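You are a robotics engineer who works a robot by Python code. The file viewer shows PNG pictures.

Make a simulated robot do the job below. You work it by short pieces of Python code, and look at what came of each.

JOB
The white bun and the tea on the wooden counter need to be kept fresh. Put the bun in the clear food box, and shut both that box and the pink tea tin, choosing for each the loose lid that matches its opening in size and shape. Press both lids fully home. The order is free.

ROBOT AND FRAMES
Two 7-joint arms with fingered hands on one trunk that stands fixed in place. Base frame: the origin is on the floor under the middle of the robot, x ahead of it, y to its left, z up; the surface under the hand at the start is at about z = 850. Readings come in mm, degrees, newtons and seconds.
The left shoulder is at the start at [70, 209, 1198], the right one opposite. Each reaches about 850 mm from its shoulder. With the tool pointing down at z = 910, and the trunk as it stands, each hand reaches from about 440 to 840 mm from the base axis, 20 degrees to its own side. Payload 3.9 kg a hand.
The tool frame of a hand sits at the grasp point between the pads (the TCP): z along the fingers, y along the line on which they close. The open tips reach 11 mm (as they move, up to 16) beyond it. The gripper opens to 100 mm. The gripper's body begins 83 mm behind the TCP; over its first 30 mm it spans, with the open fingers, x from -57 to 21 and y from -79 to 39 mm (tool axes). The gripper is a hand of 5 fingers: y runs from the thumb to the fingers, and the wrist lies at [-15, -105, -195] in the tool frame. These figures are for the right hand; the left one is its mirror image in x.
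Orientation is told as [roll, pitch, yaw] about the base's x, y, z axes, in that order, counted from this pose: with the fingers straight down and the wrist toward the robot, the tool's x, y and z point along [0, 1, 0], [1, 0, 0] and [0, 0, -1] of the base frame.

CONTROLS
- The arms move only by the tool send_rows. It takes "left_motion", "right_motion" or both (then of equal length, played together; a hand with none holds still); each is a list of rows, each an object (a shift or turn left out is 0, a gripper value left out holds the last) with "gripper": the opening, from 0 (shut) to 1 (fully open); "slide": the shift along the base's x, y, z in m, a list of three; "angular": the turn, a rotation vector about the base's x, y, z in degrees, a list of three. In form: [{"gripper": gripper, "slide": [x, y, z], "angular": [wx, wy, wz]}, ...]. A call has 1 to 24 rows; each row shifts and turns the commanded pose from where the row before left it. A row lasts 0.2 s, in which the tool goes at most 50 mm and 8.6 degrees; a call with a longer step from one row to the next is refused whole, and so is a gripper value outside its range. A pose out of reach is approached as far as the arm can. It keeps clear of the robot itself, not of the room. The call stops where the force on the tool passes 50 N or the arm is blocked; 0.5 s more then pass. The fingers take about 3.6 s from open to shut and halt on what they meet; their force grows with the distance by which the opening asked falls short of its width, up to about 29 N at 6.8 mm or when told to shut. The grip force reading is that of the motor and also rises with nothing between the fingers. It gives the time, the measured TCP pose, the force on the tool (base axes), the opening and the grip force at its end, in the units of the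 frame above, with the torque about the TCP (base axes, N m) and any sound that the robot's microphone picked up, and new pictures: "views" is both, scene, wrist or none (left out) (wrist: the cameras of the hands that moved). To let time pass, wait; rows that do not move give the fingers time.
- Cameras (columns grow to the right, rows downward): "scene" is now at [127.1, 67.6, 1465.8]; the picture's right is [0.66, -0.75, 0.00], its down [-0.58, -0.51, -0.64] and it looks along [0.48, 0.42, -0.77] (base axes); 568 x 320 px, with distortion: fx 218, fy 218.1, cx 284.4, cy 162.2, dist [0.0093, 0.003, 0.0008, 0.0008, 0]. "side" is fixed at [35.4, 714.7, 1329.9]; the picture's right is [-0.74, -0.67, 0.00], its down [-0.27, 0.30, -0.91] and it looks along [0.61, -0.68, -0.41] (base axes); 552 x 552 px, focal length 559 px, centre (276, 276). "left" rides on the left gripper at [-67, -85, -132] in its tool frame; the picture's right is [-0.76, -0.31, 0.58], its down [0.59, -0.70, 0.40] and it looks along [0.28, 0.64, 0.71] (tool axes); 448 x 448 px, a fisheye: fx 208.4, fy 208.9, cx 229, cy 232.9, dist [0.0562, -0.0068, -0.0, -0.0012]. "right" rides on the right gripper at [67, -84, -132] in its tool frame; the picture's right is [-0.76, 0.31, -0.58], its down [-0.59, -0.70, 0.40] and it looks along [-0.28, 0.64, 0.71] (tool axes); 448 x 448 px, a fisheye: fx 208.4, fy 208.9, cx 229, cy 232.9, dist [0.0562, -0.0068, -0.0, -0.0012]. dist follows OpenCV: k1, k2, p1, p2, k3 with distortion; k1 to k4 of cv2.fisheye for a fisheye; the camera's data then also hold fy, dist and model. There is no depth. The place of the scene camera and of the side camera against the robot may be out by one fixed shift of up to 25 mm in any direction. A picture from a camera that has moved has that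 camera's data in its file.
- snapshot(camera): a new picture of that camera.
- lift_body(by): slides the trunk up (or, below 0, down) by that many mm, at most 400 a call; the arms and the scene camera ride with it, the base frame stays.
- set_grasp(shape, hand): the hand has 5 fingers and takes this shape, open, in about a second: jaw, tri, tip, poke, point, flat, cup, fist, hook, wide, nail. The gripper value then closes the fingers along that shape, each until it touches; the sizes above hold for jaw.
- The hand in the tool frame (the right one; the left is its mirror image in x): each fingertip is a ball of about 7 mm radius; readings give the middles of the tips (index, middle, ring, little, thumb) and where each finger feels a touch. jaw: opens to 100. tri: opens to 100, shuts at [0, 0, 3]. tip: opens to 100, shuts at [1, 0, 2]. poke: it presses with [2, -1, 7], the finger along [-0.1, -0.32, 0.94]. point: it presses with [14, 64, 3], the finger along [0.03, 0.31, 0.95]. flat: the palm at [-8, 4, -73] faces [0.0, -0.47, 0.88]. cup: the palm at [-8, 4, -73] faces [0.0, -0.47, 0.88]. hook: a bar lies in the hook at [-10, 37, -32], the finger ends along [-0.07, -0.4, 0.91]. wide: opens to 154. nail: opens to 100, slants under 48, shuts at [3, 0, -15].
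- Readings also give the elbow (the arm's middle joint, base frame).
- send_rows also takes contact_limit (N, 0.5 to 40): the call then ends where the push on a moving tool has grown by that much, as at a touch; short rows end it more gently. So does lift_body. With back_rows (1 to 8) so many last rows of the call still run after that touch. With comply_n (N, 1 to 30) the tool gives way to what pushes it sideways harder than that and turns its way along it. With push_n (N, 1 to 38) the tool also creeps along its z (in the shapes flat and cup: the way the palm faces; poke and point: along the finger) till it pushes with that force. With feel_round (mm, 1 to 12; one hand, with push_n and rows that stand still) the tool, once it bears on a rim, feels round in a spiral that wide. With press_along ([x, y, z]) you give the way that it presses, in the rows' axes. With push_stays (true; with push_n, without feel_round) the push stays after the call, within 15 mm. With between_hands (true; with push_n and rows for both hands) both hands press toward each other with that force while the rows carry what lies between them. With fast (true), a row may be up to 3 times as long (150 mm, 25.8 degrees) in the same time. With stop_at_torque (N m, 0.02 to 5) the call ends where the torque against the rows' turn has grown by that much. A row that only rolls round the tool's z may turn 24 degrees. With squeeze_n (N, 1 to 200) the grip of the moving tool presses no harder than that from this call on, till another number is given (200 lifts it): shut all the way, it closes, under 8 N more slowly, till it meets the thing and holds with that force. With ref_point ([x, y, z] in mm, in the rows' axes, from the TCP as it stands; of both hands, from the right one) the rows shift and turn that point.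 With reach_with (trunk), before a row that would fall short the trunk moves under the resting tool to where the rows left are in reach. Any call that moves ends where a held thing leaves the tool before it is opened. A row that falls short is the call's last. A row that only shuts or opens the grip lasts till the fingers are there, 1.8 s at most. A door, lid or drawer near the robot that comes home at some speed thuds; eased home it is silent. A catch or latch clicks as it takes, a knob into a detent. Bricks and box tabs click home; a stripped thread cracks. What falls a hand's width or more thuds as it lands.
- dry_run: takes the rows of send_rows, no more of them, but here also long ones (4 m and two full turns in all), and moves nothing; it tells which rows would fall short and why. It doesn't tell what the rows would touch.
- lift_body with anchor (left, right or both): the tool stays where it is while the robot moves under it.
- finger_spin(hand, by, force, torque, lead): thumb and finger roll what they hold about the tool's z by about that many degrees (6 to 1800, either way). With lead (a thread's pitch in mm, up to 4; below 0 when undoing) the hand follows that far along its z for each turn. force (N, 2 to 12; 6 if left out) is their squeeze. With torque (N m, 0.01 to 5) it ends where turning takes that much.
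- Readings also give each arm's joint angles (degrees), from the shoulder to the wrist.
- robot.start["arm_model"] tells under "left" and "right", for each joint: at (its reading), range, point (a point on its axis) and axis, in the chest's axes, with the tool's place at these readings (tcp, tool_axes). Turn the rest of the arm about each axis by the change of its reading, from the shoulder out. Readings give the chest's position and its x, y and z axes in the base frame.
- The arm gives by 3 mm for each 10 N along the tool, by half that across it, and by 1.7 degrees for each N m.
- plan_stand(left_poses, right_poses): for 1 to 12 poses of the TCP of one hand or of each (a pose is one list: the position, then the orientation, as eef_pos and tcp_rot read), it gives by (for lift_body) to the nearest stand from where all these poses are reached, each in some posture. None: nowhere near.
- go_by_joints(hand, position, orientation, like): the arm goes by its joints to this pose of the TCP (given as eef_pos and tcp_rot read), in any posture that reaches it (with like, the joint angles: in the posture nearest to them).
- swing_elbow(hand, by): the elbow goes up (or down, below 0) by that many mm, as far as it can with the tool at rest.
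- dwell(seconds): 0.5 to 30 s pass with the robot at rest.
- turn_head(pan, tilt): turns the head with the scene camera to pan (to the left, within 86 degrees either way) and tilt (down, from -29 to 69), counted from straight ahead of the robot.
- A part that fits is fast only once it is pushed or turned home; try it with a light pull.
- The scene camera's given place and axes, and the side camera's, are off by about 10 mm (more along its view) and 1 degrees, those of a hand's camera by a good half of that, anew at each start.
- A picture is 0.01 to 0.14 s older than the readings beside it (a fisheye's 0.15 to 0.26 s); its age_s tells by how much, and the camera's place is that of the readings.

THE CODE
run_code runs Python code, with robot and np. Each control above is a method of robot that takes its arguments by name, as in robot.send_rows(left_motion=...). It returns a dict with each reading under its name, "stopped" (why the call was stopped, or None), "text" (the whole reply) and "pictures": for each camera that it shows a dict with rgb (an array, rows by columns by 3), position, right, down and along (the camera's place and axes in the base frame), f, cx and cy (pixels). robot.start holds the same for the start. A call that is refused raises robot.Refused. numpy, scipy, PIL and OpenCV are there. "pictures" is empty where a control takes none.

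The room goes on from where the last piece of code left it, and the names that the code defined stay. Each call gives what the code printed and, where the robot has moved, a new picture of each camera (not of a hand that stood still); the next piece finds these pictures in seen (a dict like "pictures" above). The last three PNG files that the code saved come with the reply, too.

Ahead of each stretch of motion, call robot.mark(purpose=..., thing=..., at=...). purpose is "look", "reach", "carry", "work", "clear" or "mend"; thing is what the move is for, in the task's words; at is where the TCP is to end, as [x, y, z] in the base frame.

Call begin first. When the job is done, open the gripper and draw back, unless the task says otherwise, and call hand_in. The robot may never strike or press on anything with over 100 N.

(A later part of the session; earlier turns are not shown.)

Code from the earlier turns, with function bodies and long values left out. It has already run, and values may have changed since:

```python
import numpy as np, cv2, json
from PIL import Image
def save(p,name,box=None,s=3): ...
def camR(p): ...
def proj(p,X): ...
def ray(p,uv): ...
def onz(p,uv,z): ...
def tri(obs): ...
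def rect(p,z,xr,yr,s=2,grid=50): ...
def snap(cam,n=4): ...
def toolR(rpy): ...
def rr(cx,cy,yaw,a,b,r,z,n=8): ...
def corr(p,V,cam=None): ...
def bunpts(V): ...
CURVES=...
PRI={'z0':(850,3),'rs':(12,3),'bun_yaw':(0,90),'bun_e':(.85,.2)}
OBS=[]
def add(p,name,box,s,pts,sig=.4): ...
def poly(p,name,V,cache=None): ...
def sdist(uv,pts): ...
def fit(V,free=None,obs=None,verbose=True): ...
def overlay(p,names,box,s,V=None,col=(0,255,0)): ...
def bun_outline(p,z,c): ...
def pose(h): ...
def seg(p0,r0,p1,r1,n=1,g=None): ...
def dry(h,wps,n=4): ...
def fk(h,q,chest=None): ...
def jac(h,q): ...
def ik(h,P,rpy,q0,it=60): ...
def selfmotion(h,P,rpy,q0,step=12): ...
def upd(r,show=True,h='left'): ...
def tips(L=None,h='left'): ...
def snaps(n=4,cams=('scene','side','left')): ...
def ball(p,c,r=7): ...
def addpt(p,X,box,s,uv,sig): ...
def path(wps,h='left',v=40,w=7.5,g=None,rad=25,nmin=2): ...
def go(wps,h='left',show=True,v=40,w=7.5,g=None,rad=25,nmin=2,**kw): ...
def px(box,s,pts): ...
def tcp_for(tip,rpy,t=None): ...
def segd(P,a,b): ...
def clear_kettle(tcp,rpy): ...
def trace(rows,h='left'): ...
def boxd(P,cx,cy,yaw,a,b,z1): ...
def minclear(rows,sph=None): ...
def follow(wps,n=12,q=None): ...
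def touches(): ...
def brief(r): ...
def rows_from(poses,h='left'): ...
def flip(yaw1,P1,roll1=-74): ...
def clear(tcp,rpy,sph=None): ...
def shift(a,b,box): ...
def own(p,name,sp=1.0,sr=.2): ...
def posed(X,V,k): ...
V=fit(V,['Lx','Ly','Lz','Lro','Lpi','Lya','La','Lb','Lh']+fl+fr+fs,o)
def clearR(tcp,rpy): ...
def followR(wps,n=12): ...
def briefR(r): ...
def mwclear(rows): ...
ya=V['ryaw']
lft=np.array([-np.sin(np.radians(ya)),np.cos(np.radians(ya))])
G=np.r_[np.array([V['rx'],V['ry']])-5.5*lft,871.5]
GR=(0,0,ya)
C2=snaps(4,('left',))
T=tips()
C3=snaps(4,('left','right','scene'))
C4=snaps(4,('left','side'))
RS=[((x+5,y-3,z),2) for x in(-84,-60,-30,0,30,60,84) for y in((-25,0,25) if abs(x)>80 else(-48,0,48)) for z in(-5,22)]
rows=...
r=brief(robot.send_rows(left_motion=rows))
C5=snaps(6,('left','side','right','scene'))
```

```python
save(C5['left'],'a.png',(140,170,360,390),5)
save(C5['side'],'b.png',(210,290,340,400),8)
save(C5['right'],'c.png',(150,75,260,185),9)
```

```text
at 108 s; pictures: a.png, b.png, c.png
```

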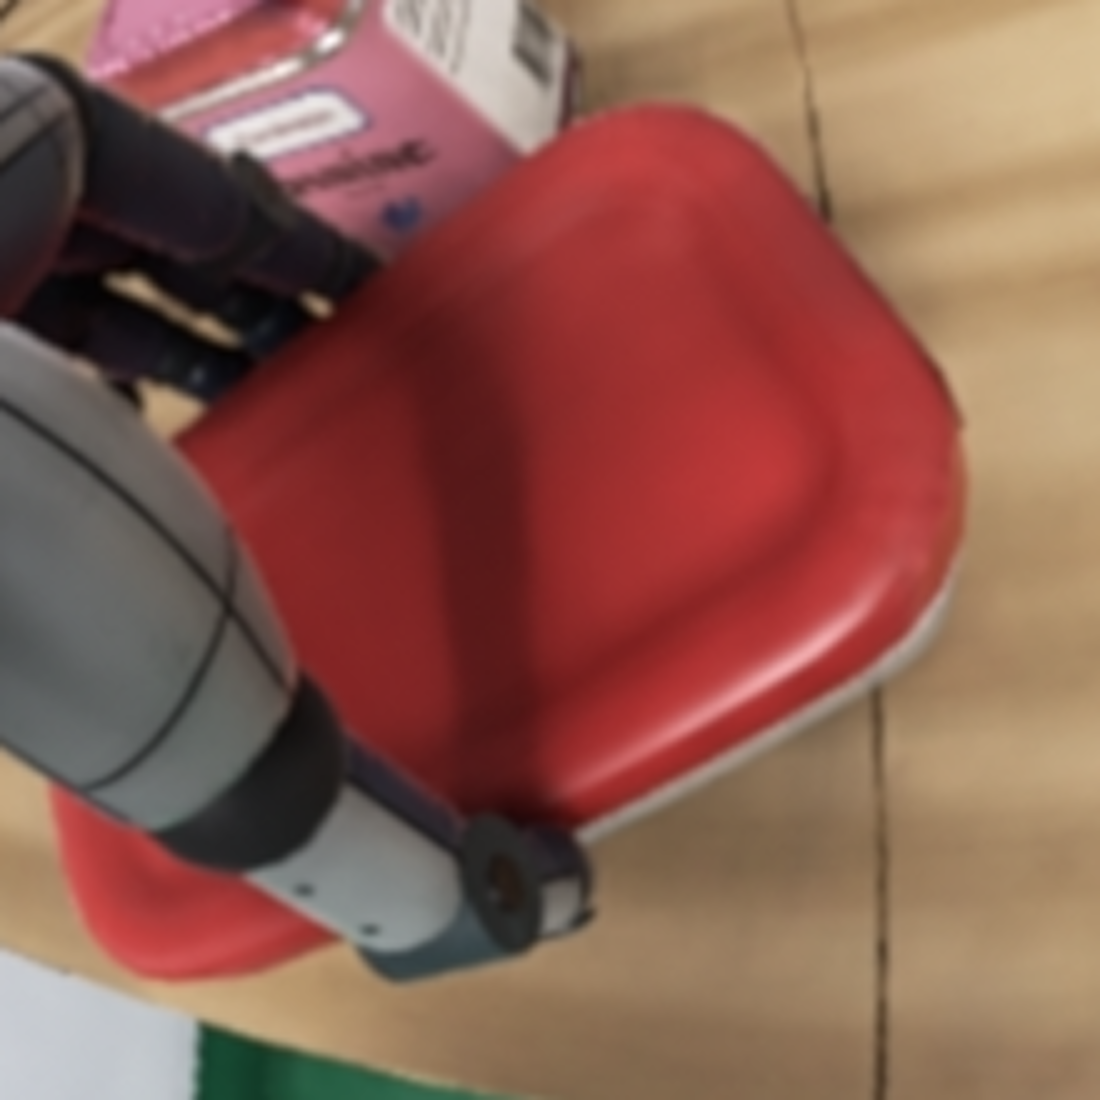

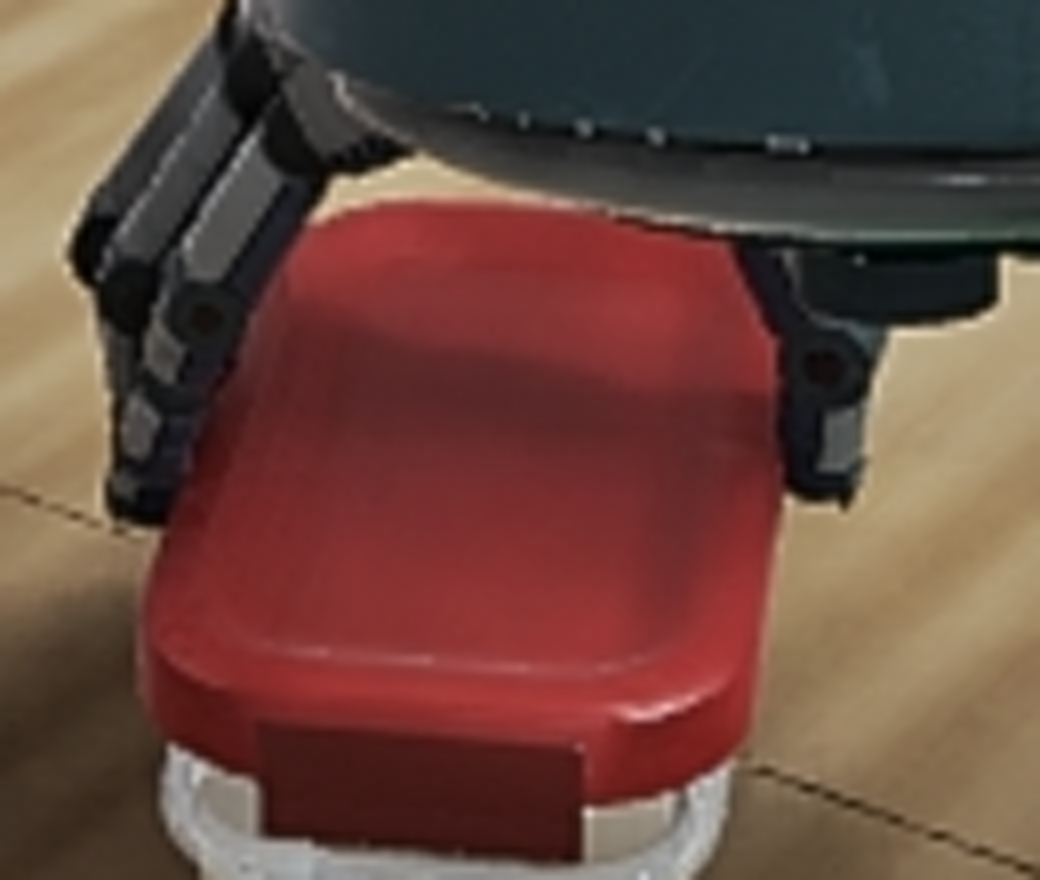

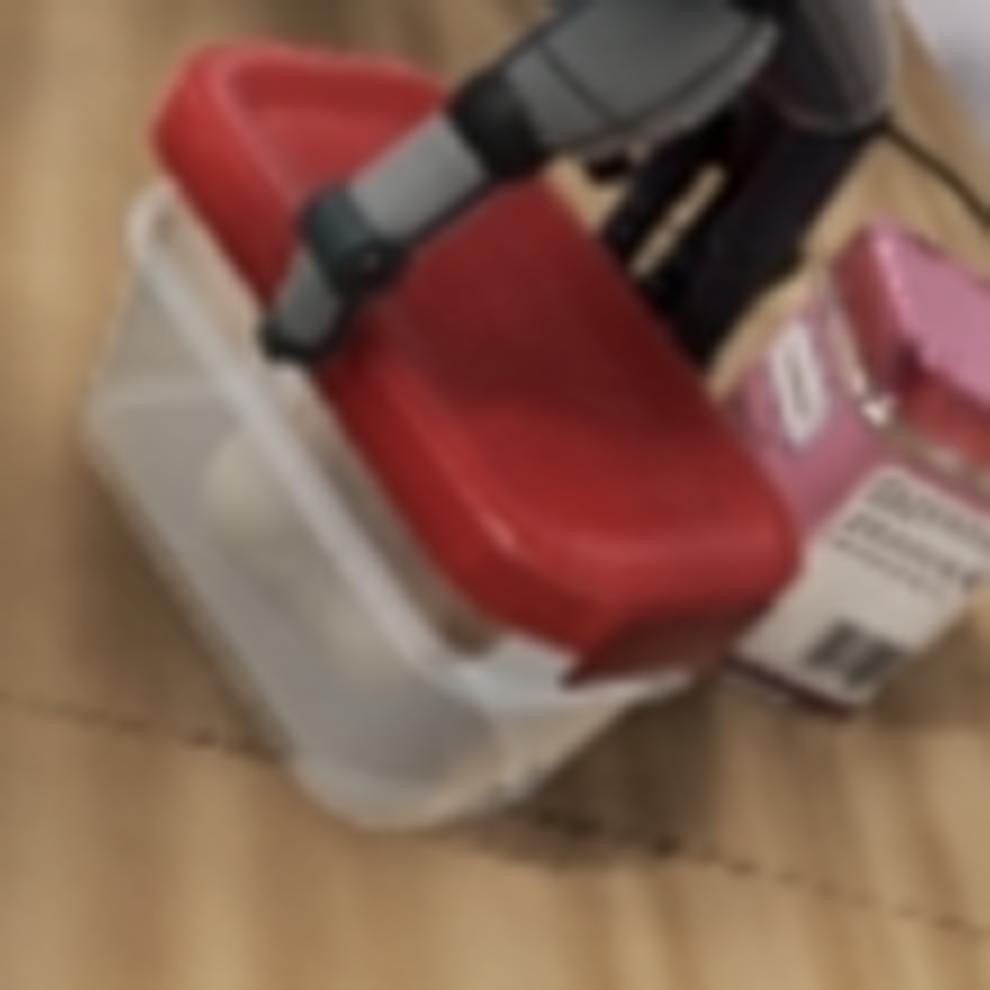

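```python
V.update(Mx=463.5,My=227.0,Mz=931.0,Mro=0.,Mpi=0.,Mya=34.3,Ma=96.3,Mb=168.,Mr=28.,Mh=16.,Mf=2.5)
CURVES['M_bot']=lambda V:posed(rr(0,0,0,V['Ma'],V['Mb'],V['Mr'],0.,n=12),V,'M')
def Mall(V):
    out=[rr(0,0,0,V['Ma'],V['Mb'],V['Mr'],0.,n=12)]
    for t in np.radians([0,30,60,90]):
        i=V['Mf']*(1-np.cos(t)); out.append(rr(0,0,0,V['Ma']-2*i,V['Mb']-2*i,V['Mr']-i,V['Mh']-V['Mf']+V['Mf']*np.sin(t),n=12))
    return posed(np.vstack(out),V,'M')
CURVES['H_M']=Mall
Image.fromarray(overlay(C5['left'],['H_M','b_rim'],(140,170,360,390),5)).save('a.png')
Image.fromarray(overlay(C5['side'],['H_M','b_rim'],(210,305,330,435),8)).save('b.png')
Image.fromarray(overlay(C5['right'],['H_M','b_rim'],(150,70,260,180),9)).save('c.png')
```

```text
at 108 s; pictures: a.png, b.png, c.png
```

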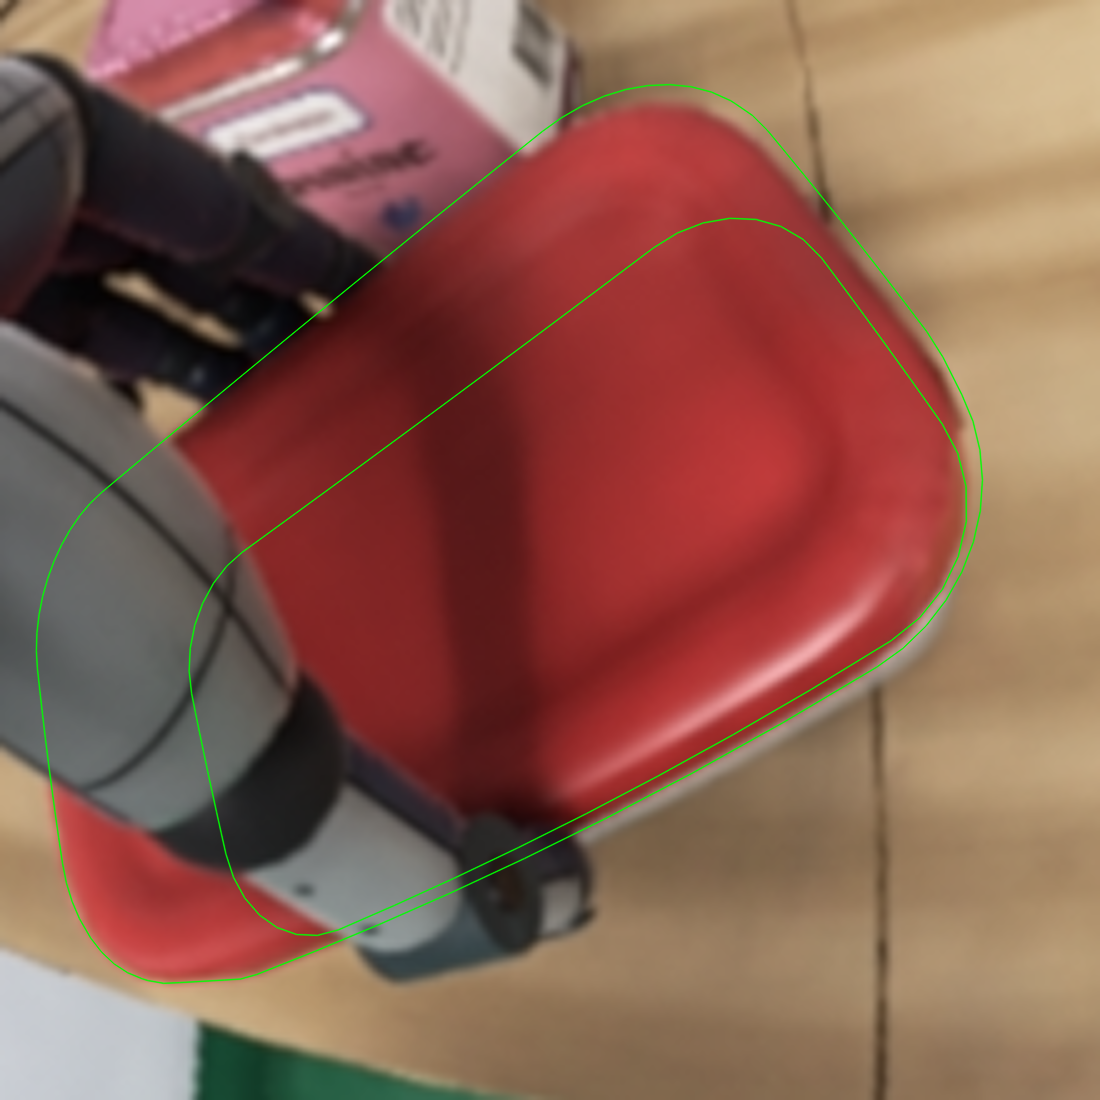

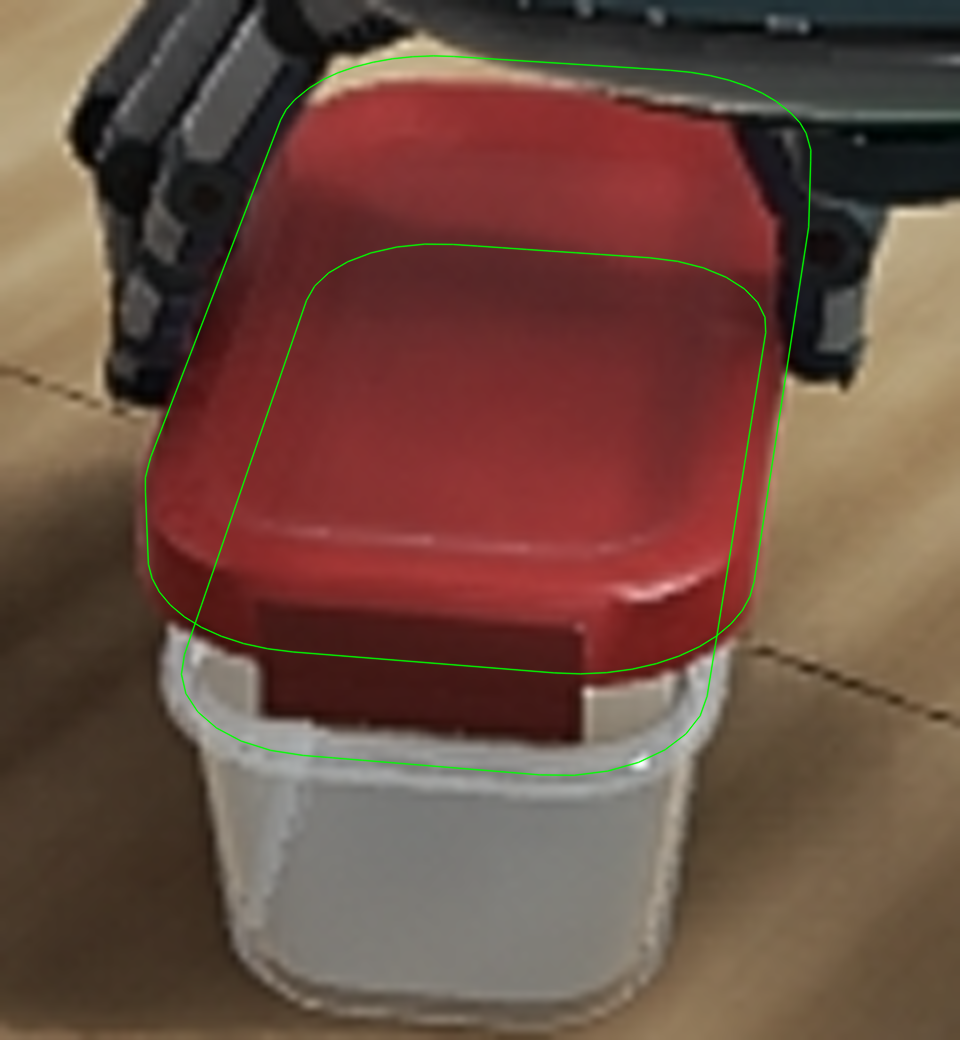

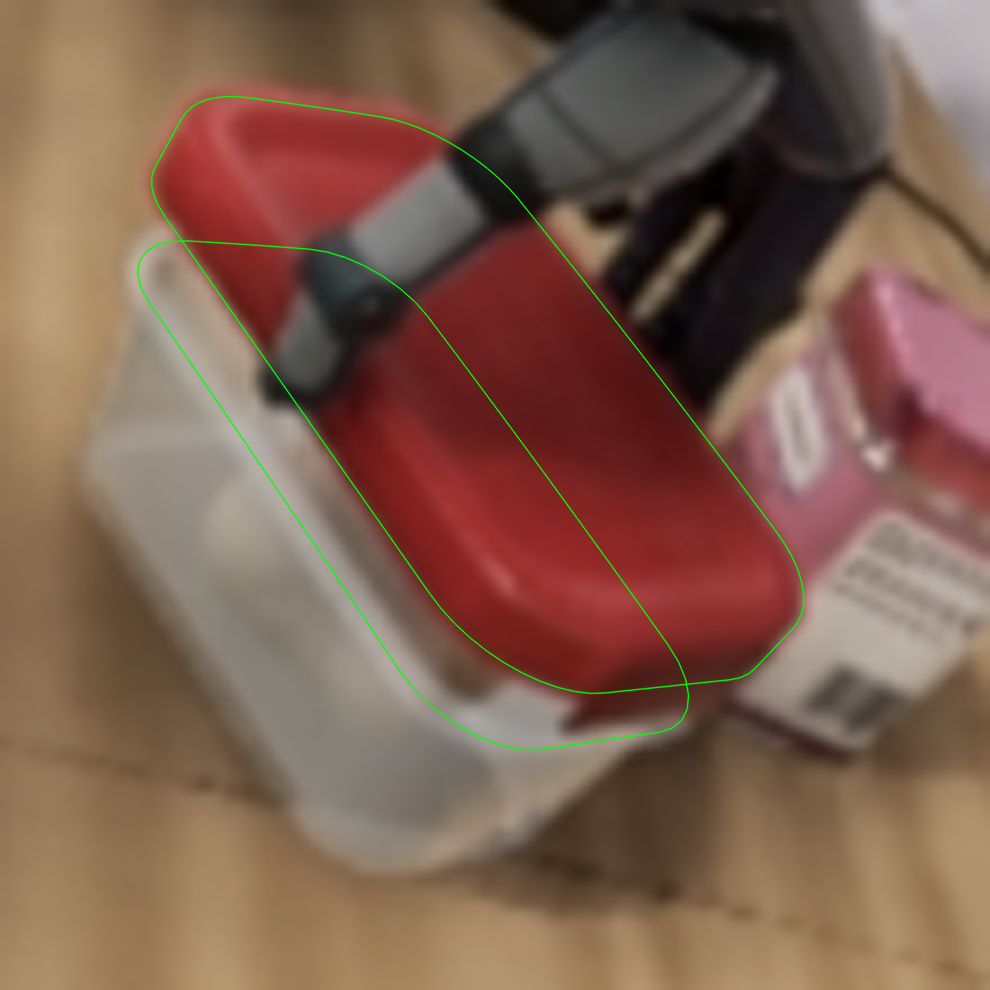

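```python
V['bt']=2.6; PRI['bt']=(2.6,.6)
def Rall(V):
    out=[]
    for t in np.radians([-90,-60,-30,0,30,60,90]):
        o=V['bt']*np.cos(t); out.append(rr(V['bx'],V['by'],V['byaw'],V['ba']+2*o,V['bb']+2*o,V['br']+o,V['z0']+V['bh']+V['bt']*np.sin(t),n=12))
    return np.vstack(out)
CURVES['H_rim']=Rall
pl,fl=own(C5['left'],'lc5_',1.0,.2); pr_,fr=own(C5['right'],'rc5_',1.0,.2); ps,fs=own(C5['side'],'sc5_',.5,.02)
bl,bs,br_=(140,170),(210,305),(150,70)
obsM=[(pl,'H_M',px(bl,5,[(180,435),(205,413),(400,250),(450,210),(530,155),(580,122),(620,106),(660,102),(700,110),(740,130),(775,160),(810,202),(967,480),(964,540),(945,588),(905,636),(860,674),(760,729),(660,783),(585,823),(330,943),(260,971),(190,980),(130,972),(85,925),(60,860),(50,795)]),.5),
(pl,'H_rim',px(bl,5,[(958,600),(935,648),(890,680),(800,729),(700,784),(600,836)]),.5),
(ps,'H_M',px(bs,8,[(315,102),(350,87),(400,79),(480,81),(560,88),(783,400),(772,480),(762,560),(753,615),(720,650),(660,677),(600,687),(240,655),(200,640),(165,620),(146,585),(141,520),(146,460),(162,420)]),.5),
(ps,'H_rim',px(bs,8,[(161,675),(167,705),(190,737),(165,640),(733,665),(726,715),(705,755),(300,773),(450,789),(560,797),(640,790)]),.5),
(ps,'b_rim',px(bs,8,[(178,670),(195,712),(250,742),(400,764),(550,777),(640,766),(695,730),(712,680)]),.6),
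(pr_,'H_M',px(br_,9,[(152,175),(175,128),(205,92),(250,86),(320,95),(400,108),(435,125),(560,225),(595,270),(715,435),(790,545),(802,595),(180,235),(230,308),(330,450),(400,555),(460,630),(520,675),(560,690)]),.5),
(pr_,'H_rim',px(br_,9,[(128,265),(140,240),(130,290),(685,732),(650,746)]),.5),
(pr_,'b_rim',px(br_,9,[(145,285),(200,370),(260,460),(320,552),(380,640),(430,705),(500,745),(600,742)]),.6)]
PRI.update(Ma=(96.5,1),Mb=(168,1.5),Mr=(28,2),Mh=(16,1.5),Mf=(3,1.5))
for k,s in dict(bx=1,by=1,byaw=.4,ba=1,bb=1,br=1.5,bh=.8).items(): PRI[k]=(V[k],s)
freeM=['Mx','My','Mz','Mro','Mpi','Mya','Ma','Mb','Mr','Mh','Mf','bt','bx','by','byaw','ba','bb','br','bh']+fl+fr+fs
W=fit(V,freeM,obsM)
def rel(W):
    c,s=np.cos(np.radians(W['byaw'])),np.sin(np.radians(W['byaw'])); d=np.array([W['Mx']-W['bx'],W['My']-W['by']])
    print('lid-box xy',d.round(2),'short',round(d@[c,s],2),'long',round(d@[-s,c],2),'dz',round(W['Mz']-W['z0']-W['bh'],2),'dyaw',round(W['Mya']-W['byaw'],2),'ro,pi',round(W['Mro'],2),round(W['Mpi'],2))
rel(W)
Image.fromarray(overlay(pl,['H_M','H_rim'],(140,170,360,390),5,W)).save('a.png')
Image.fromarray(overlay(ps,['H_M','H_rim'],(210,305,330,435),8,W)).save('b.png')
Image.fromarray(overlay(C5['scene'],['H_M','H_rim'],(280,145,365,230),12,W)).save('c.png')
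```

```text
Mx 462.92±0.63; My 229.56±0.68; Mz 928.85±0.72; Mro 1.33±0.20; Mpi -0.78±0.49; Mya 34.89±0.26; Ma 96.93±0.46; Mb 169.22±0.82; Mr 28.67±0.63; Mh 16.51±0.82; Mf 3.36±1.20; bt 3.04±0.27; bx 464.48±0.61; by 227.11±0.58; byaw 33.77±0.30; ba 86.25±0.63; bb 158.45±0.91; br 23.97±0.92; bh 57.17±0.61; lc5_0 7.04±0.80; lc5_1 -2.11±0.68; lc5_2 5.28±0.68; lc5_3 0.50±0.17; lc5_4 0.32±0.19; lc5_5 0.53±0.19; rc5_0 2.05±0.95; rc5_1 0.67±0.88; rc5_2 -4.17±1.00; rc5_3 0.55±0.14; rc5_4 -0.01±0.16; rc5_5 0.46±0.16; sc5_0 12.04±0.45; sc5_1 -3.47±0.44; sc5_2 -2.13±0.50; sc5_3 0.19±0.02; sc5_4 -0.05±0.02; sc5_5 0.05±0.02
[('lc5_', 'H_M', 0.4), ('lc5_', 'H_rim', 0.79), ('sc5_', 'H_M', 0.24), ('sc5_', 'H_rim', 0.3), ('sc5_', 'b_rim', 0.24), ('rc5_', 'H_M', 0.32), ('rc5_', 'H_rim', 0.23), ('rc5_', 'b_rim', 0.3)]
lid-box xy [-1.6  2.5] short 0.07 long 2.91 dz 21.19 dyaw 1.12 ro,pi 1.33 -0.78
at 108 s; pictures: a.png, b.png, c.png
```

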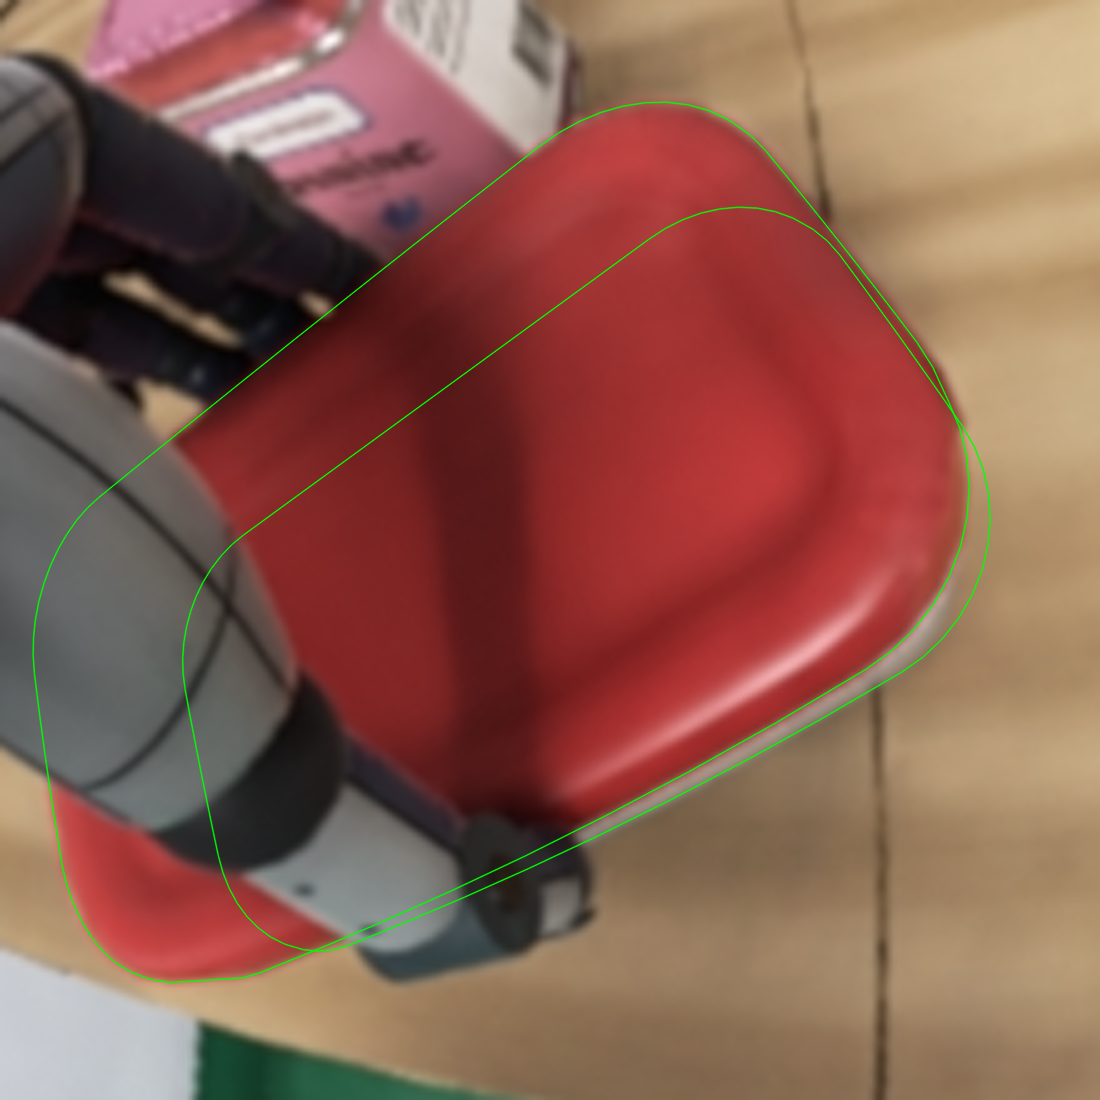

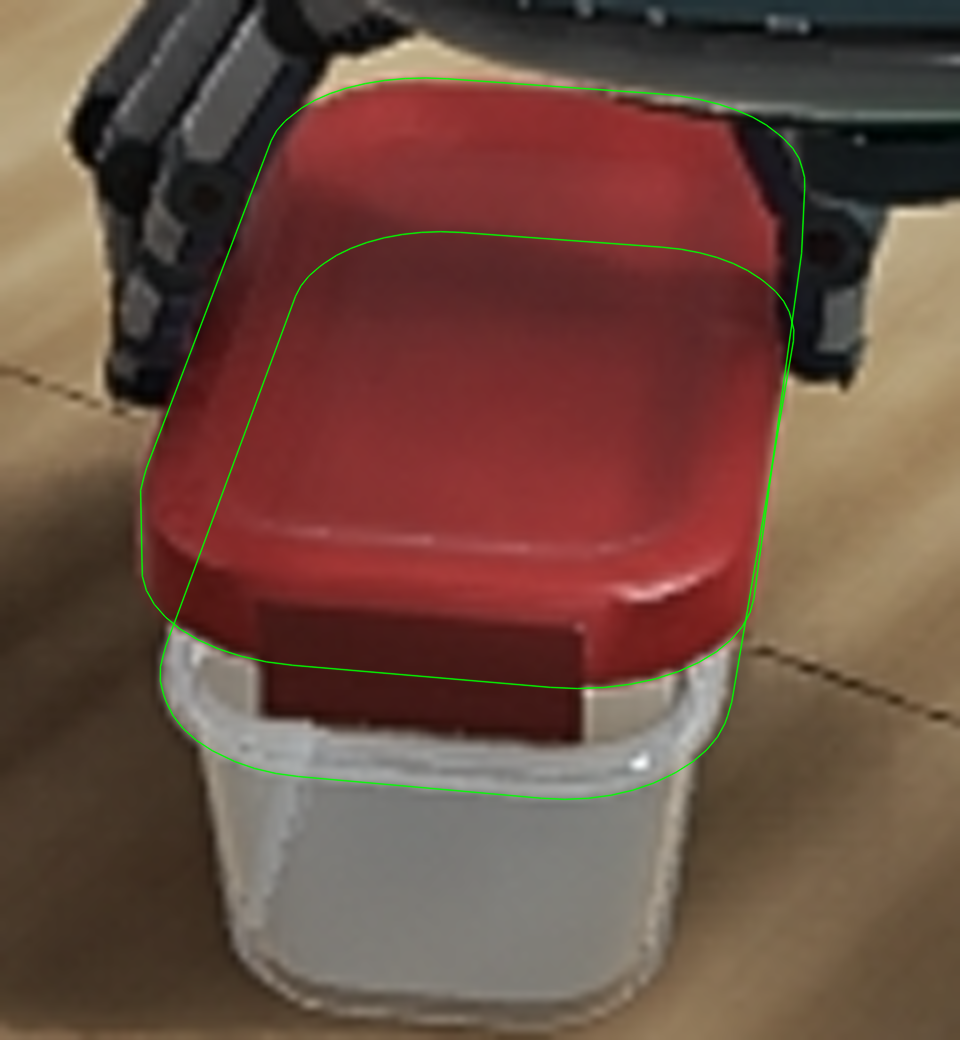

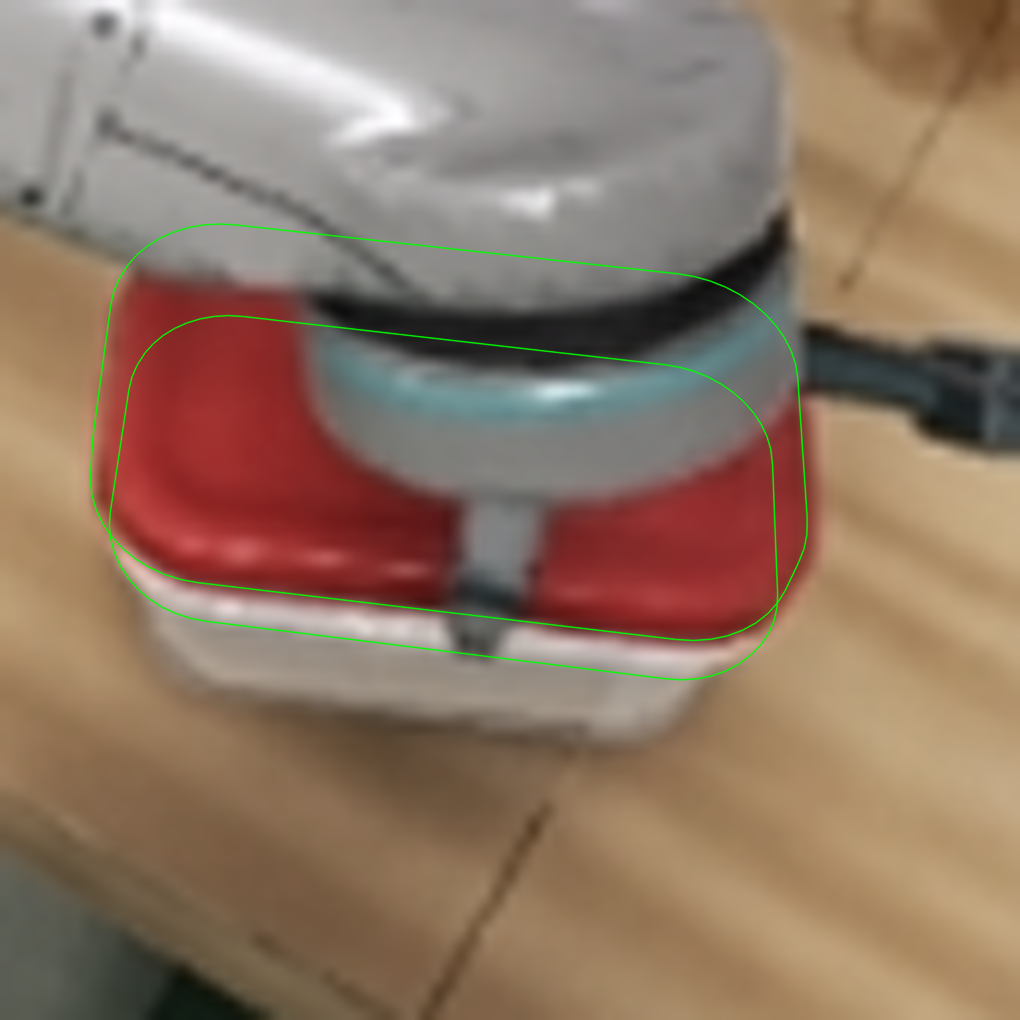

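```python
save(C5['left'],'a.png',(285,235,355,325),12)
save(C5['scene'],'b.png',(280,155,360,220),13)
save(C5['right'],'c.png',(185,125,250,175),16)
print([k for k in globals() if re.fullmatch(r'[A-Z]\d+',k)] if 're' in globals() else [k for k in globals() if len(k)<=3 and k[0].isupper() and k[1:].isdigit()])
print([(p['cam'],n,len(pts)) for p,n,pts,s in OBS])
```

```text
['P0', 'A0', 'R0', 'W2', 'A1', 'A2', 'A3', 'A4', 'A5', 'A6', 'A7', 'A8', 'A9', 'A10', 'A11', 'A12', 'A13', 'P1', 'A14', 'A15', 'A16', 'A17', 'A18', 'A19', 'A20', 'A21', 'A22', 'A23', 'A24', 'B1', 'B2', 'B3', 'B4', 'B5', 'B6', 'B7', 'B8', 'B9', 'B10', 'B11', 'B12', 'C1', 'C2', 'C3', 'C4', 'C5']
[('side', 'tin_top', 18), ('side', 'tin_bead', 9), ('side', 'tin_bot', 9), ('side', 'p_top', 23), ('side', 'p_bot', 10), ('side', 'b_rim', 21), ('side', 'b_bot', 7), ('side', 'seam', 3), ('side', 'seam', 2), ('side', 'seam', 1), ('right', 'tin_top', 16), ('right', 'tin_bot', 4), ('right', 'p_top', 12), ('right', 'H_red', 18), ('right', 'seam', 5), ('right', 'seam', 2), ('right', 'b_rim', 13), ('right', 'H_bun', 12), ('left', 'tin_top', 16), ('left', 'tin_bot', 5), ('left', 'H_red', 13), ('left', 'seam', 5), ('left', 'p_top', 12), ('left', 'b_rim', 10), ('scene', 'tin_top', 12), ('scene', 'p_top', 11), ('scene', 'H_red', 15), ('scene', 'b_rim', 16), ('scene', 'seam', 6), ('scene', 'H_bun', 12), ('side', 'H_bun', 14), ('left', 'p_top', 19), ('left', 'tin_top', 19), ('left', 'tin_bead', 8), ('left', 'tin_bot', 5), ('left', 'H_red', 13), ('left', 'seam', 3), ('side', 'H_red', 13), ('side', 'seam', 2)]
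at 108 s; pictures: a.png, b.png, c.png
```

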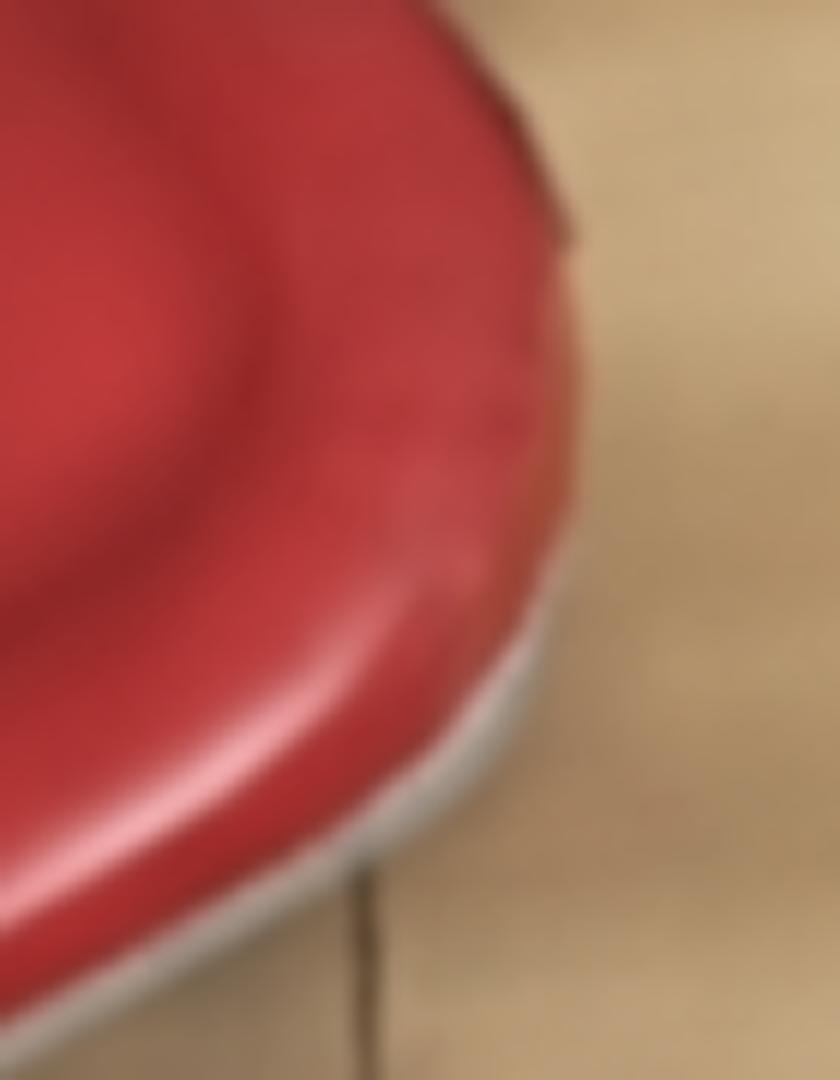

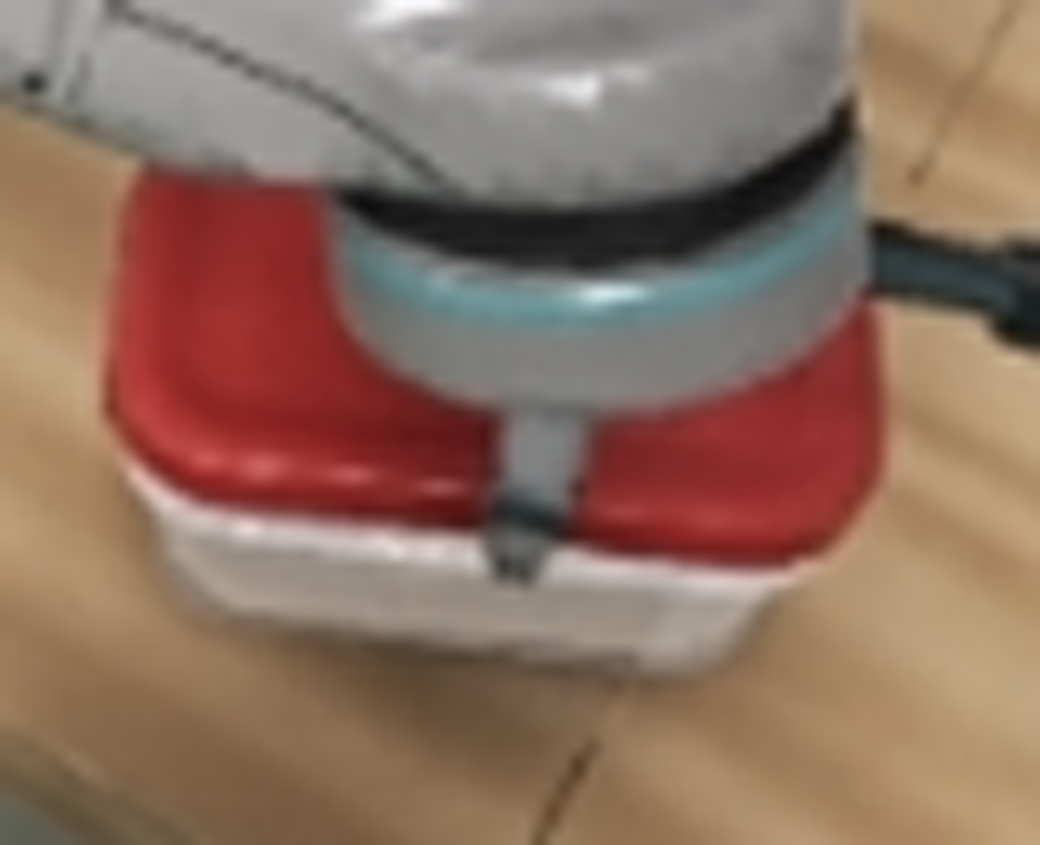

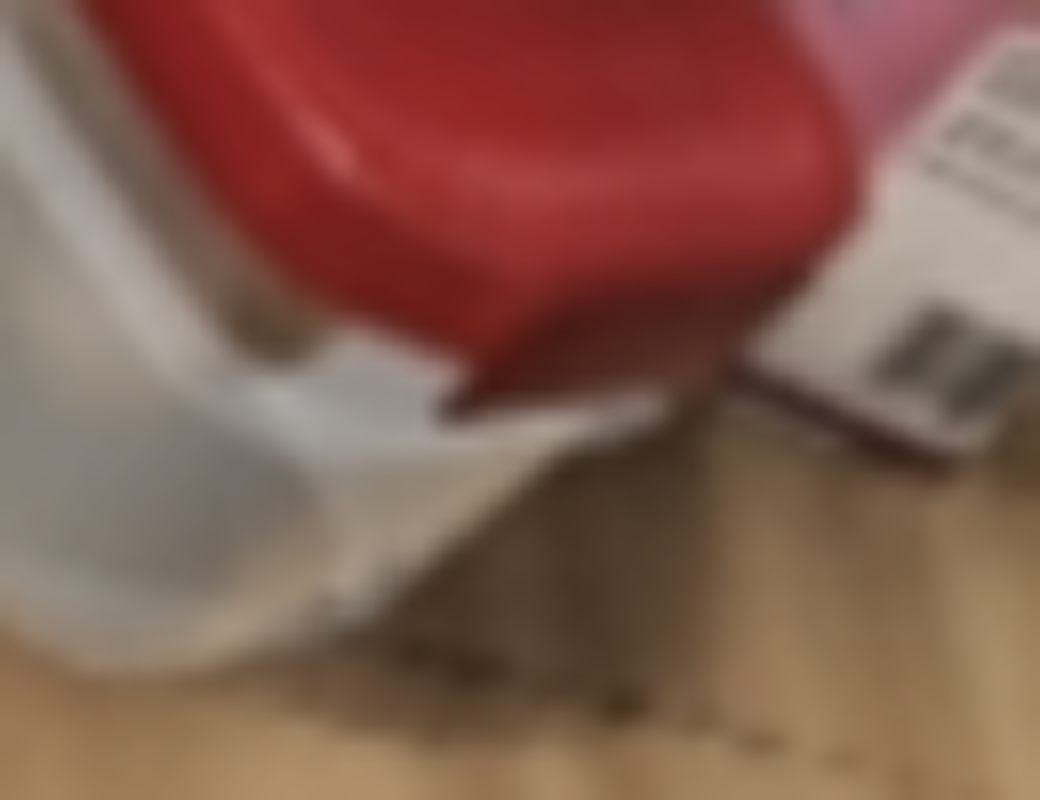

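```python
pc,fc=own(C5['scene'],'cc5_',2.0,.2)
obs2=[o for o in obsM if not (o[0] is pl and o[1]=='H_rim')]+[
(pl,'H_rim',px((285,235),12,[(10,1075),(130,1008),(250,940),(370,872),(450,822),(505,768),(540,700),(560,630)]),.5),
(pc,'H_M',px((280,155),13,[(135,180),(120,230),(110,310),(103,390),(115,440),(160,482),(210,507),(330,522),(450,536),(600,555),(720,570),(790,566),(840,535),(877,480),(886,420),(880,330)]),.4),
(pc,'H_rim',px((280,155),13,[(125,475),(150,512),(800,585),(765,600)]),.6),
(pc,'b_rim',px((280,155),13,[(150,490),(200,520),(260,529),(400,547),(620,574),(700,583),(760,582)]),.6),
(pc,'b_bot',px((280,155),13,[(165,575),(200,612),(300,630),(450,648),(620,668),(690,675),(735,655)]),.7),
(ps,'b_bot',px(bs,8,[(235,950),(270,990),(330,1012),(450,1024),(560,1030),(630,1005),(665,965)]),.7),
(pr_,'b_bot',px(br_,9,[(85,470),(150,585),(230,712),(300,820),(350,865),(410,875),(490,855)]),.7)]
for k,s in dict(bx=1.5,by=1.5,byaw=.5,ba=1.5,bb=1.5,br=2,bh=1).items(): PRI[k]=(V[k],s)
W=fit(V,freeM+fc+['btap'],obs2); rel(W)
Image.fromarray(overlay(pl,['H_M','H_rim'],(140,170,360,390),5,W)).save('a.png')
Image.fromarray(overlay(pr_,['H_M','H_rim','b_bot'],(150,70,260,180),9,W)).save('b.png')
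Image.fromarray(overlay(pc,['H_M','H_rim','b_bot'],(280,145,365,230),12,W)).save('c.png')
```

```text
Mx 463.41±0.66; My 228.81±0.68; Mz 928.03±0.67; Mro 1.30±0.21; Mpi -0.77±0.47; Mya 34.93±0.26; Ma 97.24±0.46; Mb 169.79±0.70; Mr 28.95±0.60; Mh 16.30±0.79; Mf 2.98±1.18; bt 3.17±0.28; bx 464.41±0.65; by 227.15±0.61; byaw 33.66±0.30; ba 86.56±0.66; bb 157.82±1.11; br 24.76±0.93; bh 56.58±0.62; lc5_0 7.97±0.80; lc5_1 -2.45±0.71; lc5_2 5.12±0.67; lc5_3 0.50±0.17; lc5_4 0.26±0.18; lc5_5 0.60±0.20; rc5_0 1.81±1.02; rc5_1 0.72±0.90; rc5_2 -3.87±1.09; rc5_3 0.63±0.15; rc5_4 0.00±0.17; rc5_5 0.48±0.16; sc5_0 12.12±0.45; sc5_1 -3.25±0.43; sc5_2 -2.24±0.50; sc5_3 0.20±0.02; sc5_4 -0.05±0.02; sc5_5 0.05±0.02; cc5_0 6.84±1.56; cc5_1 7.22±1.53; cc5_2 -1.13±1.85; cc5_3 0.48±0.14; cc5_4 0.25±0.14; cc5_5 0.51±0.19; btap 15.74±1.05
[('lc5_', 'H_M', 0.4), ('sc5_', 'H_M', 0.22), ('sc5_', 'H_rim', 0.36), ('sc5_', 'b_rim', 0.23), ('rc5_', 'H_M', 0.34), ('rc5_', 'H_rim', 0.26), ('rc5_', 'b_rim', 0.5), ('lc5_', 'H_rim', 0.71), ('cc5_', 'H_M', 0.26), ('cc5_', 'H_rim', 0.39), ('cc5_', 'b_rim', 0.51), ('cc5_', 'b_bot', 0.37), ('sc5_', 'b_bot', 0.41), ('rc5_', 'b_bot', 0.25)]
lid-box xy [-1.   1.7] short 0.09 long 1.94 dz 20.96 dyaw 1.27 ro,pi 1.3 -0.77
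at 108 s; pictures: a.png, b.png, c.png
```

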